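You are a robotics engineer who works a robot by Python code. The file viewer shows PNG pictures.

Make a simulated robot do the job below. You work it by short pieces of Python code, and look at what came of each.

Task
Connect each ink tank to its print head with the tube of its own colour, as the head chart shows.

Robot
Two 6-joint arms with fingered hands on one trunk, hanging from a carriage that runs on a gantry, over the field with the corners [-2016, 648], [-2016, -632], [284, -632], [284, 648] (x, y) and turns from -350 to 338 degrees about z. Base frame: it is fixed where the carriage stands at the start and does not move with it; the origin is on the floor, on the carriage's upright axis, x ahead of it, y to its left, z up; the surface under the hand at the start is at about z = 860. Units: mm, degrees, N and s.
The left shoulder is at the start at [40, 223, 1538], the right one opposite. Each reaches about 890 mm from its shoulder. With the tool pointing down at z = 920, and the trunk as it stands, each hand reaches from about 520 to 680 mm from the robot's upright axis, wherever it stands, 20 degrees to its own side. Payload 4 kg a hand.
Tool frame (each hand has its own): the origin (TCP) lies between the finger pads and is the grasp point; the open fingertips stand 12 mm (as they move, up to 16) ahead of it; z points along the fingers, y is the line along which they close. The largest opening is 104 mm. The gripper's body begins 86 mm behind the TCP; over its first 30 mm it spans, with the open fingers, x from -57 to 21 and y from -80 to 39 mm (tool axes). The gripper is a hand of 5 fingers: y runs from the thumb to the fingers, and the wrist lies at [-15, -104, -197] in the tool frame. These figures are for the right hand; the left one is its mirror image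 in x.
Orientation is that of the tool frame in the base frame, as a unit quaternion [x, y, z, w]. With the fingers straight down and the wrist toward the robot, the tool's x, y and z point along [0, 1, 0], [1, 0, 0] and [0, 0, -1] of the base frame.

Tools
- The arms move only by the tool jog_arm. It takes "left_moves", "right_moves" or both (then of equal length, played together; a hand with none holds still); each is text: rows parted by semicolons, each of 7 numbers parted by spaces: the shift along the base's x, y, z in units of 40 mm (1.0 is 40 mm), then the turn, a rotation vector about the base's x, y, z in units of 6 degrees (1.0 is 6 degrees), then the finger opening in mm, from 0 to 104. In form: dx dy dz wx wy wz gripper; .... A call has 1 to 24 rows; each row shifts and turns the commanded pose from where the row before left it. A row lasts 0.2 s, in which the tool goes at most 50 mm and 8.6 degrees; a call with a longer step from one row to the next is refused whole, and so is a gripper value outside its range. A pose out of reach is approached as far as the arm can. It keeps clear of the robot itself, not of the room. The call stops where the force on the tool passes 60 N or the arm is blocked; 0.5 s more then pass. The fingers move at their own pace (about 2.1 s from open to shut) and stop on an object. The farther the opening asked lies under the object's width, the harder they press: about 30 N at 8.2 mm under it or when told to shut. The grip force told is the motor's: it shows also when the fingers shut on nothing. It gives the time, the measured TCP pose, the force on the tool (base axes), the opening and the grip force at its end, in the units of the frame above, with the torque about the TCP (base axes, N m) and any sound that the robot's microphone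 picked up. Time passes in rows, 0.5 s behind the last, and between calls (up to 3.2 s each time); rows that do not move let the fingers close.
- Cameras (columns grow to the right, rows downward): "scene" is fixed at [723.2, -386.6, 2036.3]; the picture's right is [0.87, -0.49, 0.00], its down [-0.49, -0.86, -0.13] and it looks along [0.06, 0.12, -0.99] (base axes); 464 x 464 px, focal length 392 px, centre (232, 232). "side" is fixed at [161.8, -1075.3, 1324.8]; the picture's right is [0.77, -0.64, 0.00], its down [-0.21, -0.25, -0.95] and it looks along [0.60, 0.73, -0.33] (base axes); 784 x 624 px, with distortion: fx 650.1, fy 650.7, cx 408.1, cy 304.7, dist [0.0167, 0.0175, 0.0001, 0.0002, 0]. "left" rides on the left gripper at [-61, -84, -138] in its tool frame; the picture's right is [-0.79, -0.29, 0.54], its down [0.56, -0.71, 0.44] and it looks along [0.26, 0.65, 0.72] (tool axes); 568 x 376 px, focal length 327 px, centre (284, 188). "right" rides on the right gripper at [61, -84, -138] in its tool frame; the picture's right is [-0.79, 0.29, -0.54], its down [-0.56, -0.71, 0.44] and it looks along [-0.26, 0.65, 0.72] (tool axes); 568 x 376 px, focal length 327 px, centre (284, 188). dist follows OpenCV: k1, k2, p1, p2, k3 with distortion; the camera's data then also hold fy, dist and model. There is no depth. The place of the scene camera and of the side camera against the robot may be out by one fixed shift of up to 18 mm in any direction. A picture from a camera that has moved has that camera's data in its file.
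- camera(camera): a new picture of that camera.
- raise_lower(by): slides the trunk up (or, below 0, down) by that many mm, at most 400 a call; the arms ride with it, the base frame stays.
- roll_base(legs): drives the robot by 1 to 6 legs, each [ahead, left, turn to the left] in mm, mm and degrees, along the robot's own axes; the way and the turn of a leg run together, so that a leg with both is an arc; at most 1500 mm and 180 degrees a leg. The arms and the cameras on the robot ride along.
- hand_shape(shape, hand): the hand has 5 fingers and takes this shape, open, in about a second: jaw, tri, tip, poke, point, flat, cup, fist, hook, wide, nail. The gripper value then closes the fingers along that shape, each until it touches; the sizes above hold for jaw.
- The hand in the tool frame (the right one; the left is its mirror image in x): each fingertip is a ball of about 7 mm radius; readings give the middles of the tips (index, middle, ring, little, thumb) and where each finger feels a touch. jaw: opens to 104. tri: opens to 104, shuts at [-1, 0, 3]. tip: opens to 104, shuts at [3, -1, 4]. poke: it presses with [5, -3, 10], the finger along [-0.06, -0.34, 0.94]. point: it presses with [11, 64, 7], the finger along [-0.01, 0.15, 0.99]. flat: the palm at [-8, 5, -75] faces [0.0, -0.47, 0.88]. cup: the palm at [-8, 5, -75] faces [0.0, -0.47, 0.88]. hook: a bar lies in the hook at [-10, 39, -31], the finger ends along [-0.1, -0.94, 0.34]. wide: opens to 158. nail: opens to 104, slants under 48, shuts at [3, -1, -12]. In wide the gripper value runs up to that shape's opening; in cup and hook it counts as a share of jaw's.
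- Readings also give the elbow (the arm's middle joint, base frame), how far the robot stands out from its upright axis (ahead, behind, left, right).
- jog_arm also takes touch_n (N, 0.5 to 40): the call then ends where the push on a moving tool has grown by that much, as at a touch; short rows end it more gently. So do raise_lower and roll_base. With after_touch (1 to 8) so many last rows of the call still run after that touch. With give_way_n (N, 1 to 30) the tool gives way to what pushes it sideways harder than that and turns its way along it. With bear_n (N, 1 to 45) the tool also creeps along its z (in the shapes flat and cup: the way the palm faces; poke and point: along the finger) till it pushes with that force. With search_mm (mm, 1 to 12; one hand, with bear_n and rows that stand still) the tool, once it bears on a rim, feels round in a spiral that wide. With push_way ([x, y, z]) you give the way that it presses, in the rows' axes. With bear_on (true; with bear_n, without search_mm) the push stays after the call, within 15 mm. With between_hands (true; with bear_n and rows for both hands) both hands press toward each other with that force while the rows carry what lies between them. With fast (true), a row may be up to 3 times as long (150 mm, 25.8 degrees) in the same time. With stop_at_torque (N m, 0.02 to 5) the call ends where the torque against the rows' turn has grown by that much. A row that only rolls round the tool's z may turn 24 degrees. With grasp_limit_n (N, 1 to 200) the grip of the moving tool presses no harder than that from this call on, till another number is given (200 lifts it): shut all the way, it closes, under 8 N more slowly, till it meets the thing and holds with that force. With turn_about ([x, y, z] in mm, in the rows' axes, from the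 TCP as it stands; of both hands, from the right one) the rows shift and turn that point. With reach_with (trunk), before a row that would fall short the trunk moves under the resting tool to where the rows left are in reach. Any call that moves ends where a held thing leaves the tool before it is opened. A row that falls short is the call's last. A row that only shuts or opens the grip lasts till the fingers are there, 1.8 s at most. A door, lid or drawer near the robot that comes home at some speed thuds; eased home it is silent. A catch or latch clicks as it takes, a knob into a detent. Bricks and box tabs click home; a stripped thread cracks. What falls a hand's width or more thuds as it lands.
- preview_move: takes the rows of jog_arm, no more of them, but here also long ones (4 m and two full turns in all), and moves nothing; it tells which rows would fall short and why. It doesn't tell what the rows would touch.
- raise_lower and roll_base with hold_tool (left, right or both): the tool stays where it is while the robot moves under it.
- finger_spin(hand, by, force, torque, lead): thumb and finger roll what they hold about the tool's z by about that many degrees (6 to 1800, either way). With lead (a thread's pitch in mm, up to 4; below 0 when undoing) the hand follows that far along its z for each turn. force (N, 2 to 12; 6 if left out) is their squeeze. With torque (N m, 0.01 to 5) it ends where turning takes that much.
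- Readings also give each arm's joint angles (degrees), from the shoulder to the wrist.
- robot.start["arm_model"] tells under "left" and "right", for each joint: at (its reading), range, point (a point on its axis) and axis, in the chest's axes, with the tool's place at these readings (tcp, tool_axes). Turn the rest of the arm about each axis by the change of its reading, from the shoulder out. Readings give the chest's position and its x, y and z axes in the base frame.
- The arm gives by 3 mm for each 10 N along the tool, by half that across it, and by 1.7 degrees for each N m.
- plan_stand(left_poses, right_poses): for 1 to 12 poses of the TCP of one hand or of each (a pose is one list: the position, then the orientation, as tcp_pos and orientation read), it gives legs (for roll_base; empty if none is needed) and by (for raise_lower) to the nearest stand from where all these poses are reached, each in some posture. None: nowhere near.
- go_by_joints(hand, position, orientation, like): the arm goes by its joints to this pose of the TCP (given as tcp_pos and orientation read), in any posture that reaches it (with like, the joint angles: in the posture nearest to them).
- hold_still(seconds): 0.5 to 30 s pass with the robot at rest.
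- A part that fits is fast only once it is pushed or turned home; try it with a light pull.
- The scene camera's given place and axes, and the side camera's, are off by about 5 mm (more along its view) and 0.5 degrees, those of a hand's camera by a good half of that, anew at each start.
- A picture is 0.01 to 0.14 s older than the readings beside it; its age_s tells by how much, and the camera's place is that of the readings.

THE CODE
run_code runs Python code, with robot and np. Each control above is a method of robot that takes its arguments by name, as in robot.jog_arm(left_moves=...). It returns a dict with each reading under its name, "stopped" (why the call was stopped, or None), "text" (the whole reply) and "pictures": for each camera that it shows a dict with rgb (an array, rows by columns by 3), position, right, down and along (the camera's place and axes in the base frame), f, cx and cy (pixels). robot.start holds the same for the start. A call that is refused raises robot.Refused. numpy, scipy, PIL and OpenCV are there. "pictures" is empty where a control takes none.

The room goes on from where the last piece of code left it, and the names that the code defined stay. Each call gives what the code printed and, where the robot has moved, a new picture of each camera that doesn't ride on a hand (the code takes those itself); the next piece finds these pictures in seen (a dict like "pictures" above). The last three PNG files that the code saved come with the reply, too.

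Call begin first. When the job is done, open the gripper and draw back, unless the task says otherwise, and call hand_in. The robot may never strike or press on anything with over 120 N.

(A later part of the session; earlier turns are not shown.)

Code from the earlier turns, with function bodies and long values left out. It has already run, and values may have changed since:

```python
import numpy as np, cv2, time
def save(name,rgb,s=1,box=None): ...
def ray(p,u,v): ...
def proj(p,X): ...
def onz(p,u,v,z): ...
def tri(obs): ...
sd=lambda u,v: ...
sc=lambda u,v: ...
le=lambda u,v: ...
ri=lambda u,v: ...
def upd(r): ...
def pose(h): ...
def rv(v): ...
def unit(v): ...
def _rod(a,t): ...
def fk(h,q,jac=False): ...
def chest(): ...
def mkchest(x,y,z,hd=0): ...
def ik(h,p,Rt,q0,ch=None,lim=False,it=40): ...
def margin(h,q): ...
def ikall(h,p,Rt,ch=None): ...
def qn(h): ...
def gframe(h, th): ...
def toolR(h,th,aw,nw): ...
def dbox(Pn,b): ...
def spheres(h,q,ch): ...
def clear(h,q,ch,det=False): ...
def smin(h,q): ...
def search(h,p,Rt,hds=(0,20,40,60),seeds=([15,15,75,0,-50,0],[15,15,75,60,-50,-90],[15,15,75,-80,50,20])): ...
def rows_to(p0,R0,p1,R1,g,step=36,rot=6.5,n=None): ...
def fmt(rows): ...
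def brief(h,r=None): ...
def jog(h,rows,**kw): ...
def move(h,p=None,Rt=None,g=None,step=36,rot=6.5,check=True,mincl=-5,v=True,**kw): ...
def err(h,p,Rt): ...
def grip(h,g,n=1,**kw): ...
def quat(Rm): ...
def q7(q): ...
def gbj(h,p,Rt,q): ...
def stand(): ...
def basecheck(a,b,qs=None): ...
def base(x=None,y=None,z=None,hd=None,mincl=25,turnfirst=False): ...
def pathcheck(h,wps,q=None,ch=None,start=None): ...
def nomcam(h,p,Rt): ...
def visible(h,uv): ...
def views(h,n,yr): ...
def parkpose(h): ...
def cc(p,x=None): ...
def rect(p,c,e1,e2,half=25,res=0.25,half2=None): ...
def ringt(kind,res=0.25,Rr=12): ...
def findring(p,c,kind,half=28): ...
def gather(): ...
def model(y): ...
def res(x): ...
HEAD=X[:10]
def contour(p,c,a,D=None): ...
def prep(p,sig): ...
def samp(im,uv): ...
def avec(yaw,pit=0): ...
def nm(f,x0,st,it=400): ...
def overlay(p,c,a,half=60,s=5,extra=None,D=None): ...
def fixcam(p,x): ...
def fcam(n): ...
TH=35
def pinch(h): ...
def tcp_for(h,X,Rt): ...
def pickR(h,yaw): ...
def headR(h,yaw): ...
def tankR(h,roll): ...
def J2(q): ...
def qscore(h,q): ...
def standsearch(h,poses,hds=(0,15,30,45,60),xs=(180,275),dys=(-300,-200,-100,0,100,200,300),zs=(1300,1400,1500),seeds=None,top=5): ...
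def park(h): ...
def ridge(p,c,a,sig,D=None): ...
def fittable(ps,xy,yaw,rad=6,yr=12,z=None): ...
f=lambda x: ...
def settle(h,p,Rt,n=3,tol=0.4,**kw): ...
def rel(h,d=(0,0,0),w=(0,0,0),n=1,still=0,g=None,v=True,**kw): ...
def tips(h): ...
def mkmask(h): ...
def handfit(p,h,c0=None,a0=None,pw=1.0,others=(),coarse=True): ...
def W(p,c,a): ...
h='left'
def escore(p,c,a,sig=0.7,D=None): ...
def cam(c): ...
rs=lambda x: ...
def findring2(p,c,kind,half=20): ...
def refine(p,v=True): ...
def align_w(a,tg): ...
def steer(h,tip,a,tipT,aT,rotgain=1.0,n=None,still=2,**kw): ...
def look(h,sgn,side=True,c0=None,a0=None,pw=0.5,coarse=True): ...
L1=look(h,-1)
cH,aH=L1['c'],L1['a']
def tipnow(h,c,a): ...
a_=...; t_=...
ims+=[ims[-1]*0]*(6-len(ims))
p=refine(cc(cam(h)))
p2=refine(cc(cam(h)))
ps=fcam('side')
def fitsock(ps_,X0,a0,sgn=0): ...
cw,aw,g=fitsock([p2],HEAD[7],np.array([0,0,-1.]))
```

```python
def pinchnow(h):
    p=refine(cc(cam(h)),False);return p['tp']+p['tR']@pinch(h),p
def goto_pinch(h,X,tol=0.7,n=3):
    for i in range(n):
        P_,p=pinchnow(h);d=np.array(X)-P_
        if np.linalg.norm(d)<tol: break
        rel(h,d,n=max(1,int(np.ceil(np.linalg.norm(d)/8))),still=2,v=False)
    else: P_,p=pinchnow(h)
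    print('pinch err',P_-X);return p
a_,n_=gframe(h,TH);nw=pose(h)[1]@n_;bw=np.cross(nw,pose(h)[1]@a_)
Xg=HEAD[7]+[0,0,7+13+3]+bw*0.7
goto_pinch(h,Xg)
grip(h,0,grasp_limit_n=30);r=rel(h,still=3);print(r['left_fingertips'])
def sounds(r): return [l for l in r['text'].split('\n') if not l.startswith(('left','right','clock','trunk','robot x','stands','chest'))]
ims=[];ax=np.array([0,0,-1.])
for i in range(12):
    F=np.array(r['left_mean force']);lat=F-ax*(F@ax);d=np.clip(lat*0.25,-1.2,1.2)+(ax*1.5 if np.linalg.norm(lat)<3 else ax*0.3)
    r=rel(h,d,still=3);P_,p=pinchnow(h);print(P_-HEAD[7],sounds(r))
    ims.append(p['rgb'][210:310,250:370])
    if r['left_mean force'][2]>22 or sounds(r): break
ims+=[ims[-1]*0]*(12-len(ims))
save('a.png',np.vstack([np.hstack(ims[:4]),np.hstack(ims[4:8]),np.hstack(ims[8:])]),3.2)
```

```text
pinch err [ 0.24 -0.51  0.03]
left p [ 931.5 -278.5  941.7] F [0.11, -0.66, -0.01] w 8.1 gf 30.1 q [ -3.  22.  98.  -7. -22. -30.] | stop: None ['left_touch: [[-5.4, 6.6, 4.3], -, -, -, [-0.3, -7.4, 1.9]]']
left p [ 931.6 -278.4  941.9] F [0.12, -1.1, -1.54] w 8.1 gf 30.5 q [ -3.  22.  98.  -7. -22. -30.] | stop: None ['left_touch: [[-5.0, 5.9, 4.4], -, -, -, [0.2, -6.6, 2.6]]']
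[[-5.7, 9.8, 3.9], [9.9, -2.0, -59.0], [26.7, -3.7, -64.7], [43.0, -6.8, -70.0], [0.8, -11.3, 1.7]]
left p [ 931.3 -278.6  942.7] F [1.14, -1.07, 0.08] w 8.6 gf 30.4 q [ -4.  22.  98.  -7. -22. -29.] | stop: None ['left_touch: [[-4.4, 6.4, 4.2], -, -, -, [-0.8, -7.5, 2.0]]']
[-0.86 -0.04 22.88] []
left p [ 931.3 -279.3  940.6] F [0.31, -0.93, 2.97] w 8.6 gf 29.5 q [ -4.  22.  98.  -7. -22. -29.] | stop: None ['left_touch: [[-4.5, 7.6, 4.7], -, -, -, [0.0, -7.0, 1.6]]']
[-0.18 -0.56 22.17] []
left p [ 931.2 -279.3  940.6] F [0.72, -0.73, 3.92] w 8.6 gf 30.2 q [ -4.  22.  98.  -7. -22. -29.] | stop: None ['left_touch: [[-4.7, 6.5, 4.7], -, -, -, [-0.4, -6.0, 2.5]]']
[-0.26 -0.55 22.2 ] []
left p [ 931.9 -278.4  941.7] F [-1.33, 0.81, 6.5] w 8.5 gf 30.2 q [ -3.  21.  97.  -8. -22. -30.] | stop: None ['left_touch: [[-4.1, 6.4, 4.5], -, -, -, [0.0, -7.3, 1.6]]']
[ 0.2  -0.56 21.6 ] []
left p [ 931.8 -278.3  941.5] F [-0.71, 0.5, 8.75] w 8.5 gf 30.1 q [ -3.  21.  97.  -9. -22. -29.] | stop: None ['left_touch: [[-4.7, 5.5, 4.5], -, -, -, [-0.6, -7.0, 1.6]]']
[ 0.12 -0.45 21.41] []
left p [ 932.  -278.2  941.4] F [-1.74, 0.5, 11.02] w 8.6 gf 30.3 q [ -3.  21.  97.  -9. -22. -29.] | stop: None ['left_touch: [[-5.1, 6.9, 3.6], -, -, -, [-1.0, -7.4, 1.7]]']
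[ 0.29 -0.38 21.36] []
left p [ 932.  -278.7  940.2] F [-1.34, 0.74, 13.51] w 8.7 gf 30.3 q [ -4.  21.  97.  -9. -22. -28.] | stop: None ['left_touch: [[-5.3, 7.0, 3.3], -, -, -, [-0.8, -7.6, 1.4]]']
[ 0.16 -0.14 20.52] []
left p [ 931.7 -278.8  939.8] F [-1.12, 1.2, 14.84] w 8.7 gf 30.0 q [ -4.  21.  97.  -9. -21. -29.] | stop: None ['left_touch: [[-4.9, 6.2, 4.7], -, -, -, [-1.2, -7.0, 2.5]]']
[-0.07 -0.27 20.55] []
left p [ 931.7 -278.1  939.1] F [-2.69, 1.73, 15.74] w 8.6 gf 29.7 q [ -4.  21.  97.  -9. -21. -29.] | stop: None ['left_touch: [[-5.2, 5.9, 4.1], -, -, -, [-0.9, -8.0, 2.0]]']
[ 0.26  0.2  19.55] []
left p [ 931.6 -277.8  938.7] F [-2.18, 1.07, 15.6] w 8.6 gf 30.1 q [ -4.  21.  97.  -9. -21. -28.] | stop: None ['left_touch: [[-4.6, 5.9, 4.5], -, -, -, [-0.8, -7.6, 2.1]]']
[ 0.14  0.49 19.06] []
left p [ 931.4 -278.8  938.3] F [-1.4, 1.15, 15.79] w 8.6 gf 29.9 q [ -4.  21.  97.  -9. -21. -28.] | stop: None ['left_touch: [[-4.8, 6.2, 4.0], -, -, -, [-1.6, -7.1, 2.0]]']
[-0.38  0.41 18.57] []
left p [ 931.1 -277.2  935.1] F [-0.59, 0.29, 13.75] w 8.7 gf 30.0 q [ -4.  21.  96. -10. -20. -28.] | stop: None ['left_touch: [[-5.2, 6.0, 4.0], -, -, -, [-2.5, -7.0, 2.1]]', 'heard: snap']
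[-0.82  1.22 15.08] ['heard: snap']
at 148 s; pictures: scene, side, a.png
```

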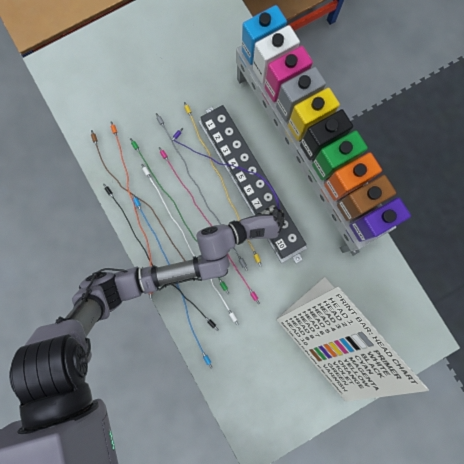

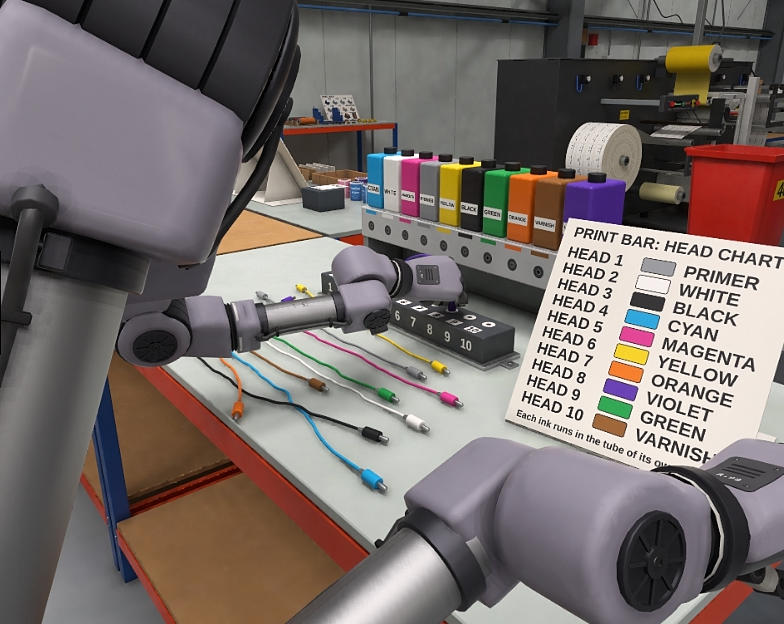

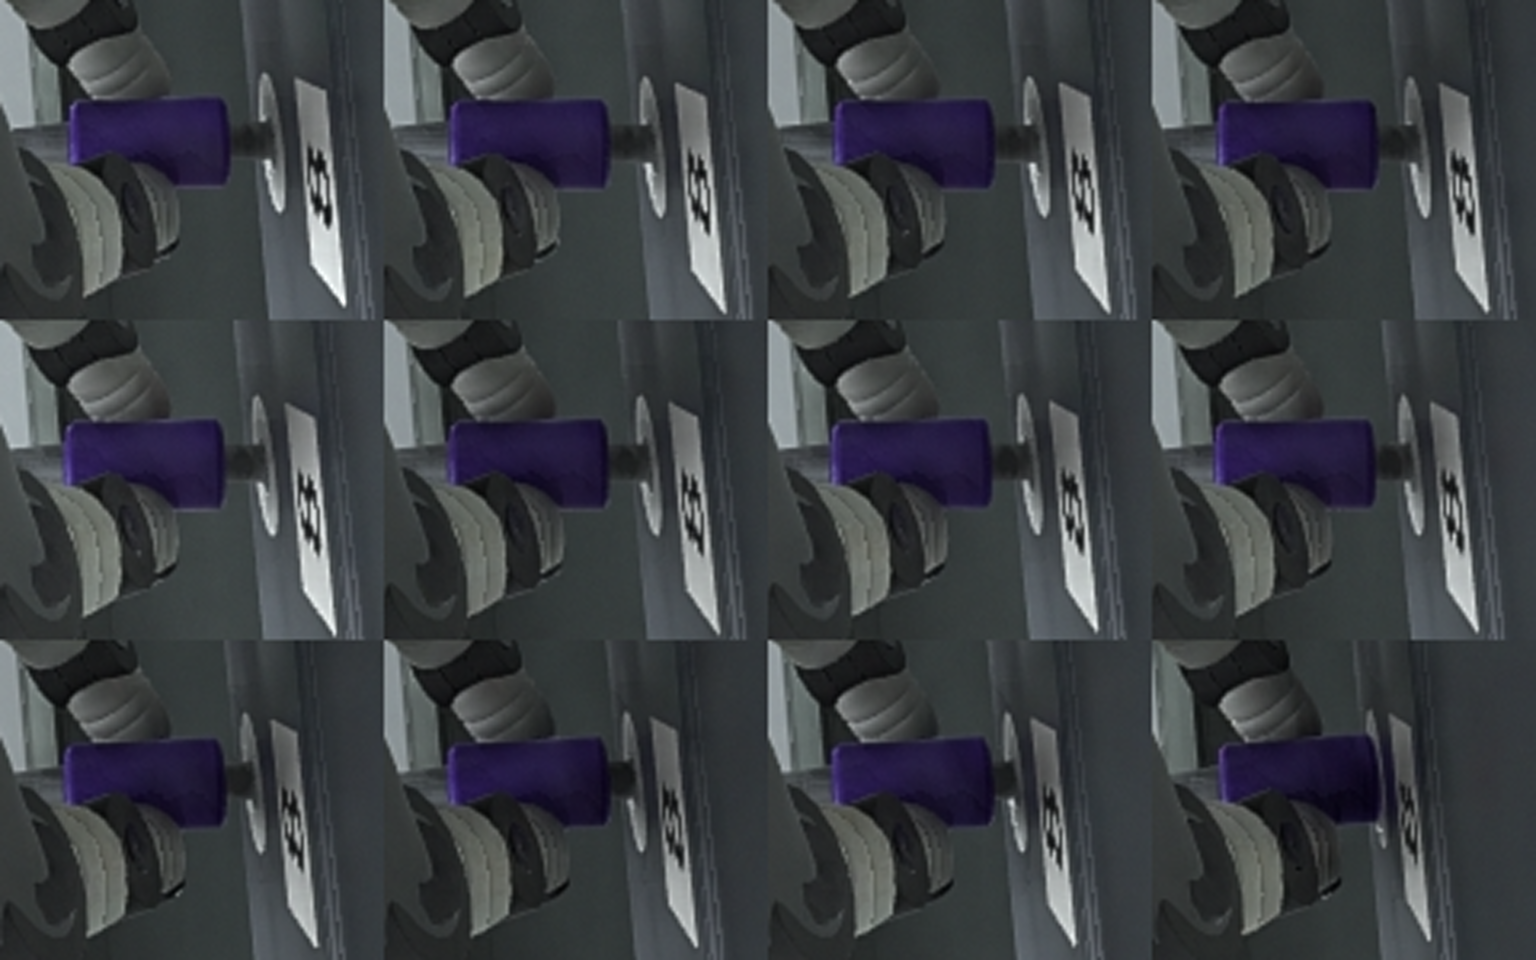

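```python
for i in range(10):
    F=np.array(r['left_mean force']);lat=F-ax*(F@ax)
    r=rel(h,np.clip(lat*0.25,-1,1)-ax*(3 if F[2]>5 else 1.5),still=3);P_,p=pinchnow(h);print(P_-HEAD[7],sounds(r))
    if r['left_mean force'][2]<-3.5: break
p0=p
rel(h,ax*2.5,still=2)
grip(h,28);rel(h,rv([0,0,35])@np.array([-30,0,10.]),n=3,still=2)
p2=refine(cc(cam(h)));cw,aw,g=fitsock([p2],HEAD[7],ax)
rel(h,[-70,0,60],n=4,still=2)
p3=refine(cc(cam(h)))
save('a.png',np.hstack([overlay(p0,cw,aw,50,6),overlay(p2,cw,aw,50,6),overlay(p3,cw,aw,50,6)]))
save('b.png',p3['rgb'],2)
```

```text
left p [ 930.8 -276.8  935.6] F [2.13, 0.35, 9.04] w 8.7 gf 29.9 q [ -4.  21.  96.  -9. -21. -28.] | stop: None ['left_touch: [[-4.9, 7.1, 2.9], -, -, -, [-1.3, -6.0, 2.6]]']
[-1.49  1.23 15.1 ] []
left p [ 930.8 -276.4  937. ] F [3.13, -0.51, 4.0] w 8.8 gf 29.6 q [ -4.  22.  97.  -9. -21. -28.] | stop: None ['left_touch: [[-4.5, 7.0, 4.3], -, -, -, [-2.5, -7.6, 2.4]]']
[-1.4   1.66 15.98] []
left p [ 931.  -276.4  937.1] F [0.54, -0.25, 2.53] w 8.8 gf 30.0 q [ -4.  22.  97.  -8. -22. -29.] | stop: None ['left_touch: [[-5.6, 5.5, 3.9], -, -, -, [-2.6, -8.2, 2.1]]']
[-1.72  1.81 15.78] []
left p [ 930.9 -276.3  937.1] F [1.86, -1.11, 0.25] w 8.8 gf 29.7 q [ -4.  22.  97.  -8. -22. -29.] | stop: None ['left_touch: [[-4.6, 7.1, 3.5], -, -, -, [-2.8, -7.0, 2.6]]']
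[-1.93  1.86 15.86] []
left p [ 931.  -276.4  937.3] F [1.24, -0.48, -0.06] w 8.8 gf 30.4 q [ -4.  22.  97.  -8. -22. -29.] | stop: None ['left_touch: [[-4.9, 6.0, 4.6], -, -, -, [-2.8, -8.1, 2.4]]']
[-1.86  1.78 16.  ] []
left p [ 931.7 -277.4  936.8] F [1.79, 0.53, -1.51] w 8.6 gf 29.7 q [ -4.  22.  97.  -8. -22. -29.] | stop: None ['left_touch: [[-4.8, 6.6, 3.7], -, -, -, [-2.0, -8.6, 1.8]]']
[-1.51  1.3  16.94] []
left p [ 931.4 -276.9  939.5] F [0.52, 0.61, -3.31] w 8.6 gf 29.8 q [ -3.  22.  97.  -8. -22. -29.] | stop: None ['left_touch: [[-4.6, 6.1, 4.0], -, -, -, [-1.7, -7.9, 1.7]]']
[-0.53  0.63 18.46] []
left p [ 931.7 -278.4  942.8] F [0.71, -0.1, -0.7] w 8.7 gf 30.2 q [ -4.  22.  98.  -8. -23. -29.] | stop: None ['left_touch: [[-5.3, 5.5, 4.2], -, -, -, [-1.1, -6.9, 2.5]]']
[-1.03  0.39 22.82] []
left p [ 931.3 -278.5  942.8] F [1.35, -1.2, 0.37] w 8.7 gf 30.3 q [ -4.  22.  98.  -8. -23. -29.] | stop: None ['left_touch: [[-5.7, 5.9, 4.3], -, -, -, [-2.0, -7.2, 1.8]]']
[-1.48  0.29 22.83] []
left p [ 930.5 -278.   943.3] F [1.19, -0.8, -2.83] w 8.7 gf 30.0 q [ -3.  22.  98.  -7. -23. -29.] | stop: None ['left_touch: [[-5.1, 5.8, 4.0], -, -, -, [-0.2, -7.5, 2.4]]']
[-0.82  0.46 24.16] []
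left p [ 931.  -277.9  943. ] F [0.82, -0.72, -0.04] w 8.7 gf 29.9 q [ -4.  22.  98.  -8. -23. -29.] | stop: None ['left_touch: [[-5.1, 6.3, 3.7], -, -, -, [-1.5, -6.7, 1.4]]']
left p [ 931.9 -279.   942.8] F [0.19, -0.25, 0.44] w 27.1 gf 0.0 q [ -3.  22.  98.  -7. -23. -30.] | stop: None []
left p [ 909.3 -295.5  952. ] F [-0.25, -0.04, 0.27] w 27.1 gf 0.0 q [ -7.  20. 104. -10. -26. -29.] | stop: None []
rings ['h7', 'h9', 'h10', 't10'] corr [0.23 1.77 0.31 0.05 0.09 0.01] res 0.13999999999999999
gap,tilt [ 8.6   1.33 -1.46] s 0.2056175841606938
left p [ 836.6 -294.2 1010.5] F [-0.19, 0.07, -0.06] w 27.1 gf 0.0 q [-19.  26. 123. -15. -35. -18.] | stop: None []
rings ['h7', 't9', 't10'] corr [ 0.11  2.19  1.67  0.05 -0.03  0.04] res 0.04000000000000001
at 163 s; pictures: scene, side, a.png, b.png
```

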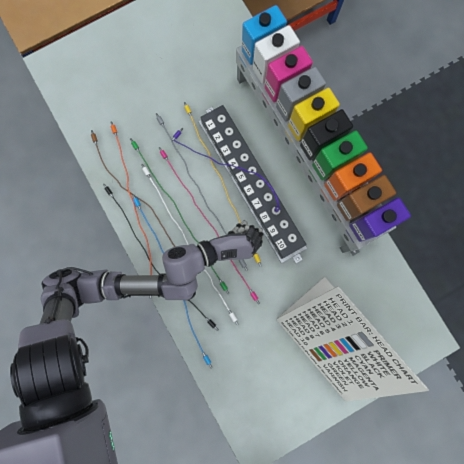

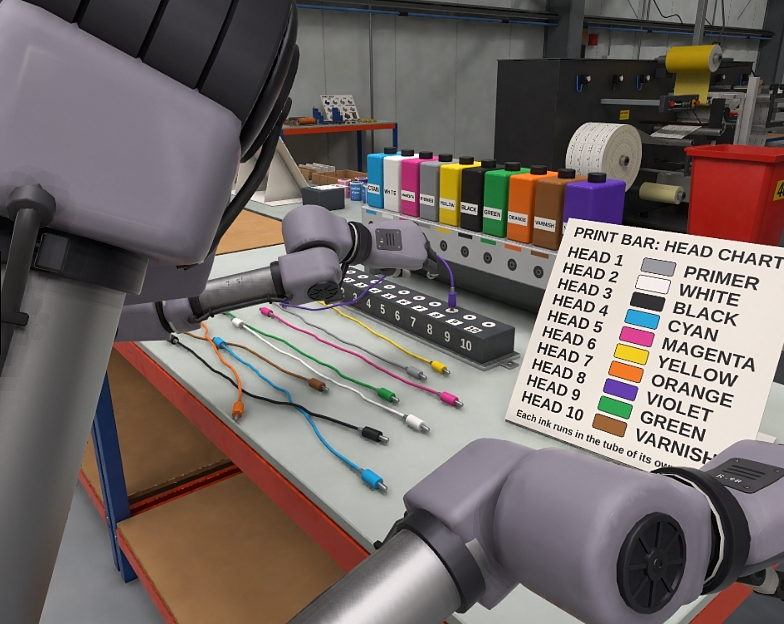

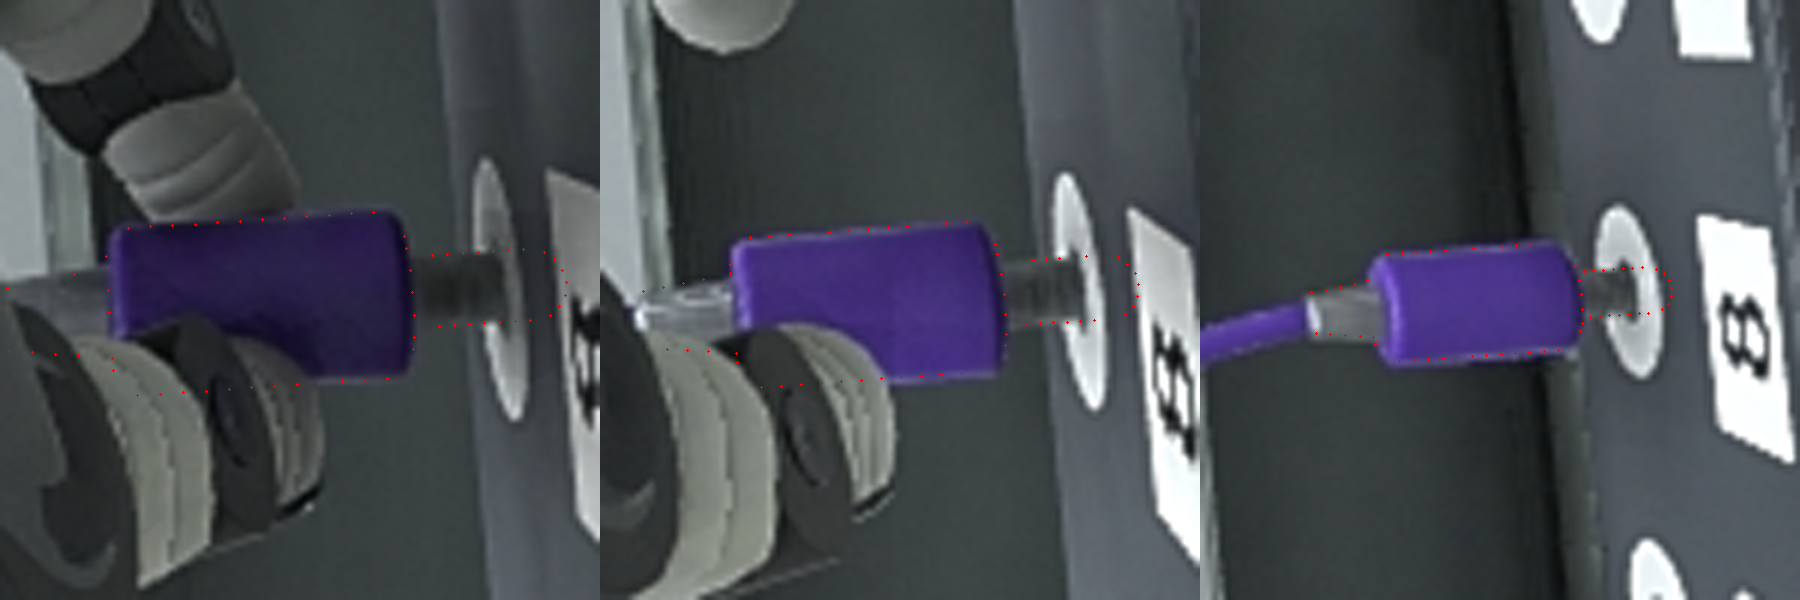

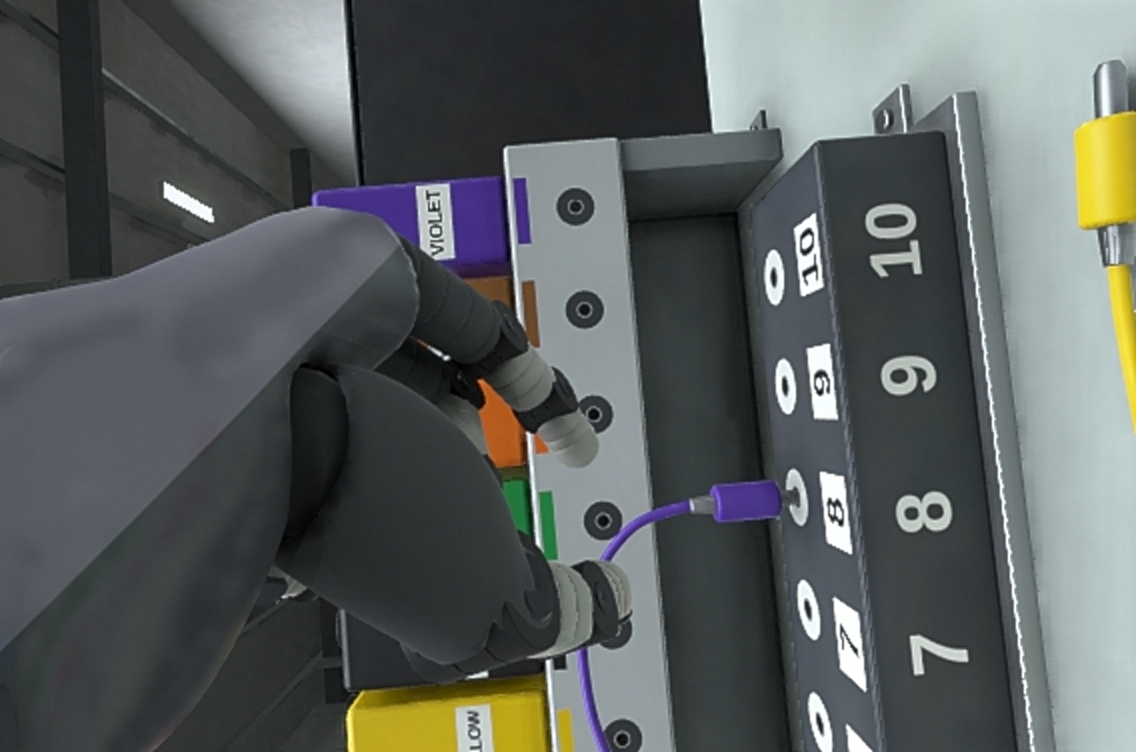

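```python
def meanF(h,r): return np.array(r.get(h+'_mean force',r[h+'_force']))
def push(h,S_,ax,fmax=24,nmax=26,log=True,endd=None):
    r=rel(h,still=3,v=False);snap=False;out=[]
    for i in range(nmax):
        F=meanF(h,r);fa=-F@ax;lat=F-ax*(F@ax)
        st=2.2 if fa<10 and not snap else 1.5
        d=np.clip(lat*0.25,-1.2,1.2)+ax*(st if np.linalg.norm(lat)<3 else 0.4)
        r=rel(h,d,still=3,v=False);F=meanF(h,r);P_,p=pinchnow(h);so=sounds(r);snap=snap or any('snap' in s or 'click' in s for s in so)
        dep=-(P_-S_)@ax;out.append(f"[{dep:.1f} {-F@ax:.1f} l{np.linalg.norm(F-ax*(F@ax)):.1f} w{r[h+'_grip_width']}{' '+str(so) if so else ''}]")
        if -F@ax>fmax or r['stopped'] or r[h+'_grip_width']<6.0 or dep<(endd or 9): break
        if snap and -F@ax>19: break
    if log: print(' '.join(out))
    return snap,r,p
def unload(h,ax,r=None,to=2.0):
    r=r or rel(h,still=3,v=False)
    for i in range(8):
        F=meanF(h,r);fa=-F@ax;lat=F-ax*(F@ax)
        if fa<to+2: break
        r=rel(h,np.clip(lat*0.2,-1,1)-ax*min(4,(fa-to)*0.35),still=3,v=False)
    print('unloaded',meanF(h,r));return r
rel(h,[70,0,-60],n=4)
Xg=HEAD[7]+[0,0,8.6+13+2.5]+bw*0.3
goto_pinch(h,Xg-nw*12);goto_pinch(h,Xg)
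grip(h,0,grasp_limit_n=30)
snap,r,p0=push(h,HEAD[7],ax)
r=unload(h,ax,r);p1=refine(cc(cam(h)))
grip(h,28);rel(h,-nw*14+[0,0,5],n=2,still=2)
p2=refine(cc(cam(h)));cw,aw,g=fitsock([p2],HEAD[7],ax)
save('a.png',np.hstack([overlay(p0,cw,aw,50,6),overlay(p1,cw,aw,50,6),overlay(p2,cw,aw,50,6)]))
```

```text
left p [ 909.5 -296.8  953.2] F [-0.7, -0.1, 0.2] w 27.1 gf 0.0 q [ -6.  19. 104. -10. -26. -29.] | stop: None []
pinch err [ 0.43 -0.08  0.11]
pinch err [ 0.4  -0.47  0.37]
left p [ 932.7 -279.4  942.8] F [0.14, -0.71, 0.08] w 7.4 gf 29.9 q [ -3.  22.  98.  -7. -23. -30.] | stop: None ['left_touch: [[-5.2, 5.7, 4.8], -, -, -, [1.6, -7.3, 2.6]]']
[24.3 2.9 l2.1 w6.7] [23.7 5.9 l1.0 w6.6] [23.0 8.9 l0.6 w6.9] [22.3 12.6 l0.8 w6.9] [22.2 15.0 l1.6 w6.8] [20.2 14.8 l3.5 w6.6] [20.6 14.3 l3.8 w6.6] [18.5 13.1 l4.1 w6.6] [15.8 9.2 l2.7 w6.7 ['heard: snap']] [15.2 9.0 l2.3 w6.9] [14.9 9.8 l0.1 w6.8] [14.5 13.1 l1.3 w6.9] [14.1 15.8 l1.4 w7.3] [13.4 16.4 l1.2 w7.2] [10.5 16.1 l2.3 w6.7] [10.5 14.6 l0.8 w6.7] [8.4 16.9 l1.1 w6.8]
unloaded [ 2.29 -0.78  2.83]
rings ['t10'] corr [ 0.43  1.04  0.06 -0.02  0.    0.04] res 0.04000000000000001
left p [ 930.4 -277.3  928.3] F [0.7, -0.4, 1.56] w 29.2 gf 0.2 q [ -4.  21.  96.  -9. -20. -28.] | stop: None ['left_touch: [-, -, -, -, [-2.2, -25.2, 12.0]]']
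left p [ 919.2 -286.4  931.8] F [-0.16, -0.14, -0.09] w 30.3 gf 0.0 q [ -5.  20.  98. -11. -22. -28.] | stop: None []
rings ['t10'] corr [ 0.46  1.41  0.24 -0.03 -0.    0.06] res 0.04000000000000001
gap,tilt [-0.67 -5.28 -1.08] s 0.1540473216593762
at 194 s; pictures: scene, side, a.png
```

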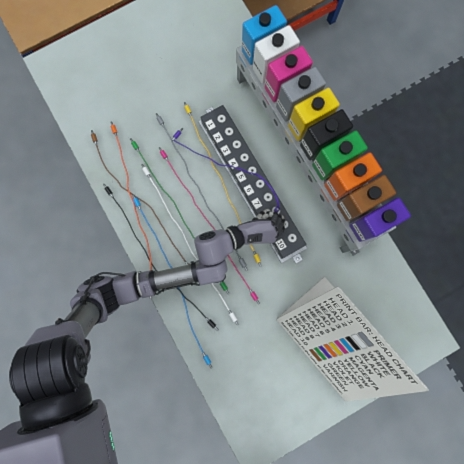

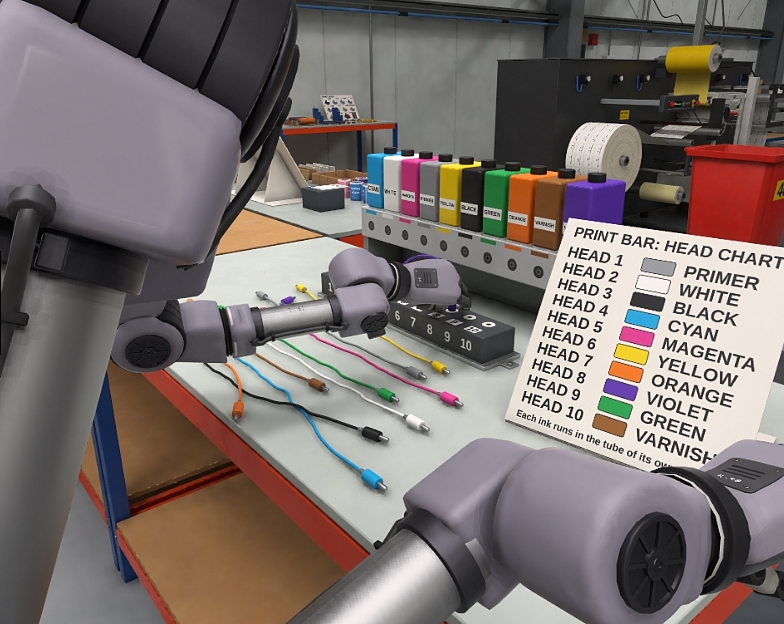

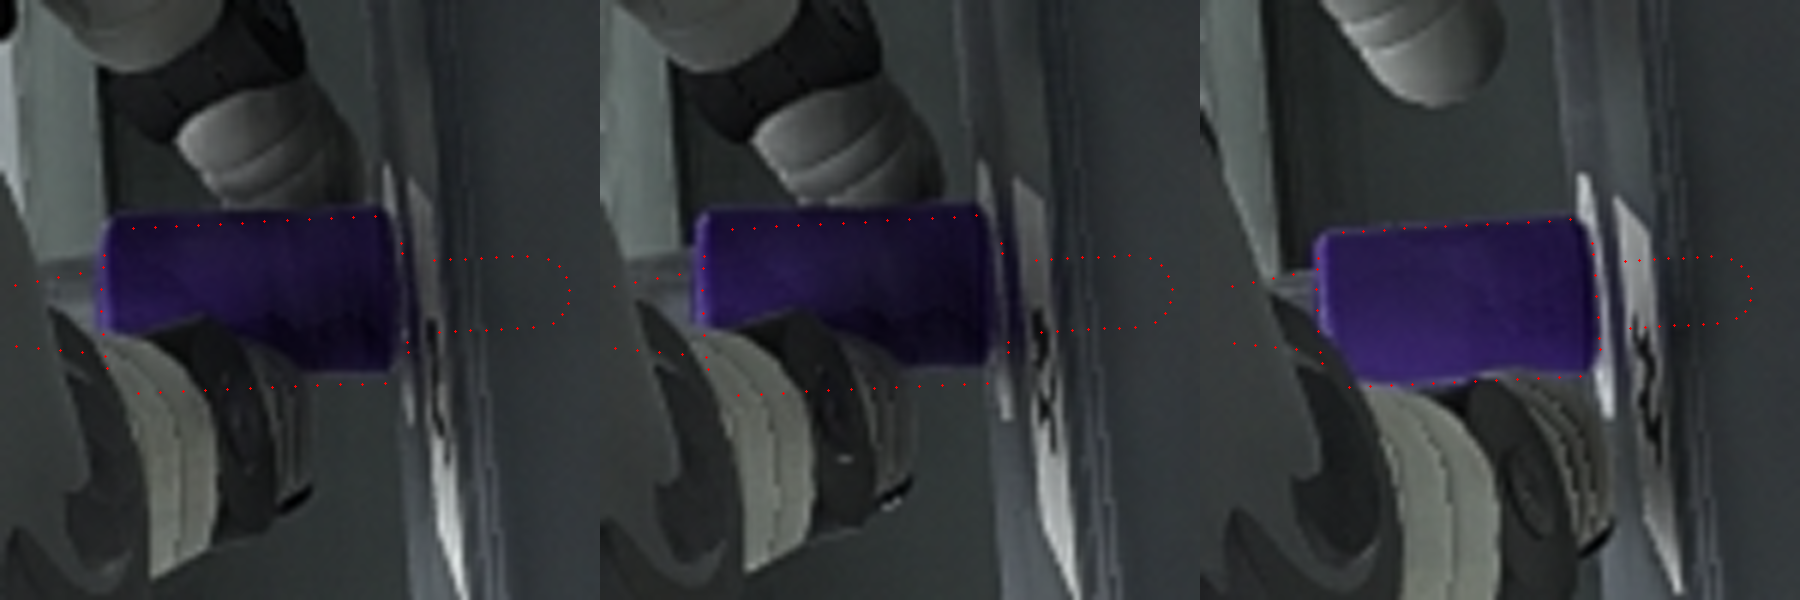

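```python
Xg=HEAD[7]+[0,0,35.5]
rel(h,[0,0,21],n=3,v=False)
goto_pinch(h,Xg)
grip(h,0,grasp_limit_n=30);r=rel(h,still=3);print(r['left_fingertips'])
p0=refine(cc(cam(h)));ims=[p0['rgb'][200:310,230:370]]
for i in range(9):
    F=meanF(h,r);lat=F-ax*(F@ax)
    r=rel(h,np.clip(lat*0.25,-1.2,1.2)+ax*2,still=3);P_,p=pinchnow(h);print(P_-HEAD[7],sounds(r));ims.append(p['rgb'][200:310,230:370])
    if meanF(h,r)[2]>21: break
r=unload(h,ax,r)
save('a.png',np.hstack([ims[0],ims[len(ims)//2],ims[-1]]),4)
```

```text
pinch err [ 0.62  0.2  -0.06]
left p [ 931.2 -279.1  955.3] F [-0.29, 0.17, 0.18] w 0.4 gf 16.4 q [ -3.  22. 100.  -6. -25. -30.] | stop: None ['left_touch: [[-6.2, 1.9, 3.0], -, -, -, [-1.8, -2.3, 2.1]]']
left p [ 931.6 -279.1  955.3] F [1.34, 0.57, -0.21] w 0.9 gf 13.7 q [ -3.  22. 100.  -6. -25. -30.] | stop: None ['left_touch: [[-6.4, 0.1, 2.4], -, -, -, [-4.7, -4.3, 2.6]]']
[[-5.8, 4.5, 2.3], [9.7, -2.6, -58.2], [27.0, -4.4, -66.3], [42.8, -7.8, -70.2], [3.1, -4.6, 1.3]]
rings ['h7', 'h9', 'h10', 't6', 't10'] corr [ 0.02  1.61  0.5  -0.01  0.07 -0.03] res 0.06
left p [ 932.5 -278.7  954. ] F [0.65, 1.01, 1.14] w 0.9 gf 13.4 q [ -3.  22. 100.  -6. -25. -30.] | stop: None ['left_touch: [[-5.9, 1.2, 2.1], -, -, -, [-3.0, -4.9, 2.2]]']
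[ 1.24 -0.08 34.84] []
left p [ 935.2 -279.1  953. ] F [2.84, 0.22, 3.23] w 0.4 gf 29.9 q [ -3.  22.  99.  -6. -24. -30.] | stop: None ['left_touch: [[-5.7, -1.2, 0.6], -, -, -, [-0.9, -2.5, -0.5]]']
[ 2.25  0.15 33.75] []
left p [ 936.2 -277.4  951.9] F [2.68, 0.51, 4.7] w 0.3 gf 30.1 q [ -3.  22.  99.  -6. -24. -30.] | stop: None ['left_touch: [[-6.4, -1.7, 1.1], -, -, -, [-1.0, -2.8, -0.4]]']
[ 3.97 -0.   32.72] []
left p [ 937.4 -277.8  951.5] F [2.97, 1.5, 6.7] w 0.5 gf 29.5 q [ -3.  22.  98.  -7. -24. -30.] | stop: None ['left_touch: [[-7.3, -1.0, 0.2], -, -, -, [-1.2, -2.6, -2.0]]']
[ 4.17  0.45 32.13] []
left p [ 937.  -276.4  952.4] F [4.05, 1.16, 7.81] w 0.1 gf 30.4 q [ -3.  22.  98.  -7. -23. -30.] | stop: None ['left_touch: [[-7.2, -1.2, -0.1], -, -, -, [-1.3, -2.2, -3.9]]']
[ 5.76  1.13 31.18] []
left p [ 937.4 -277.   950.2] F [2.88, 1.53, 11.06] w 0.2 gf 30.0 q [ -3.  22.  98.  -7. -23. -30.] | stop: None ['left_touch: [[-5.8, -2.0, -0.6], -, -, -, [-0.8, -1.7, -4.4]]']
[ 7.04  0.56 30.16] []
left p [ 939.1 -276.9  950.6] F [2.95, 0.98, 13.04] w 0.7 gf 30.4 q [ -2.  22.  97.  -7. -23. -30.] | stop: None ['left_touch: [[-6.7, -2.9, -1.4], -, -, -, [-1.1, -2.3, -5.3]]']
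[ 8.51  0.78 30.09] []
left p [ 940.5 -278.1  949.1] F [2.23, 0.95, 16.0] w 0.8 gf 30.2 q [ -2.  22.  97.  -7. -22. -30.] | stop: None ['left_touch: [[-7.4, -2.9, -0.7], -, -, -, [-1.3, -1.5, -5.7]]']
[ 8.55  1.2  29.67] []
left p [ 942.2 -276.8  949.6] F [2.28, 0.46, 17.92] w 0.8 gf 29.8 q [ -2.  22.  97.  -7. -22. -30.] | stop: None ['left_touch: [[-6.6, -2.7, -0.6], -, -, -, [-0.7, -1.6, -5.5]]']
[ 9.37  1.45 29.41] []
unloaded [2.84 0.22 2.06]
at 212 s; pictures: scene, side, a.png
```

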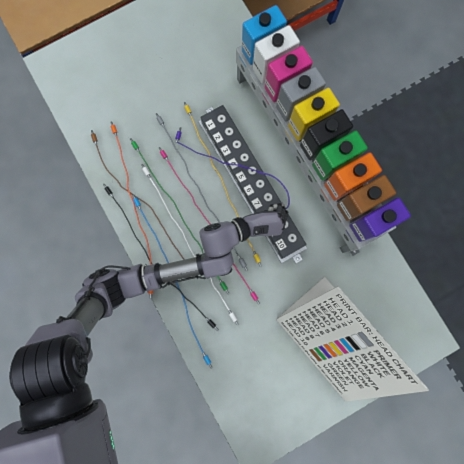

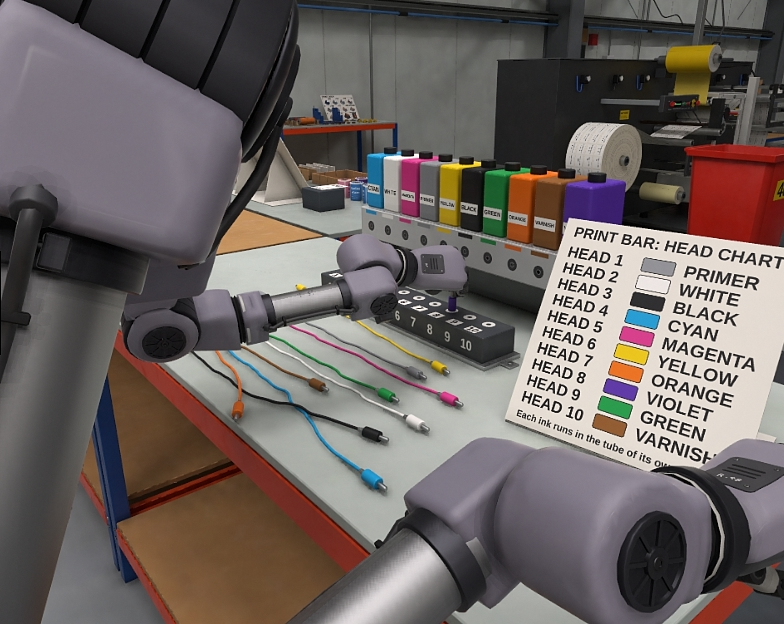

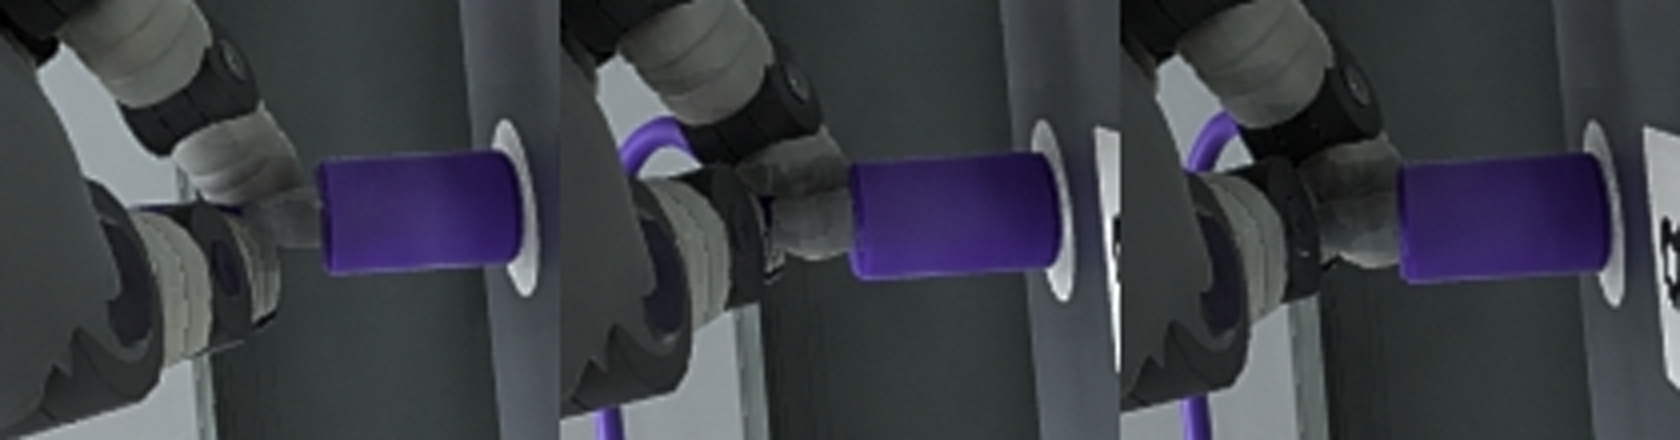

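```python
grip(h,28);rel(h,-nw*35+[0,0,3],n=4,still=2)
p2=refine(cc(cam(h)));cw,aw,g=fitsock([p2],HEAD[7],ax)
rel(h,[-90,0,70],n=4,still=2)
p3=refine(cc(cam(h)))
save('a.png',np.hstack([overlay(p2,cw,aw,50,6),overlay(p3,cw,aw,50,6)]))
save('b.png',fcam('scene')['rgb'],6,(130,80,330,280))
save('c.png',cam('side')['rgb'],4,(250,170,540,440))
```

```text
left p [ 939.2 -276.1  947.7] F [0.93, 0.43, 1.32] w 29.3 gf 0.0 q [ -2.  22.  98.  -6. -24. -31.] | stop: None []
left p [ 912.4 -297.1  949.9] F [0.35, -0.04, -0.17] w 27.4 gf 0.1 q [ -6.  19. 103. -10. -26. -30.] | stop: None []
rings ['h9', 'h10', 't10'] corr [ 1.05  1.93 -0.2   0.05  0.05  0.04] res 0.08000000000000002
gap,tilt [ 0.12 -0.82 -2.31] s 0.17837031934675243
left p [ 821.6 -295.6 1019.1] F [-0.52, -0.06, 0.5] w 27.4 gf 0.1 q [-22.  27. 126. -16. -37. -16.] | stop: None []
rings ['h6', 'h7', 'h9', 'h10', 't7', 't9', 't10'] corr [ 2.78  1.4  -0.73  0.06  0.11  0.07] res 0.1
at 216 s; pictures: scene, side, a.png, b.png, c.png
```

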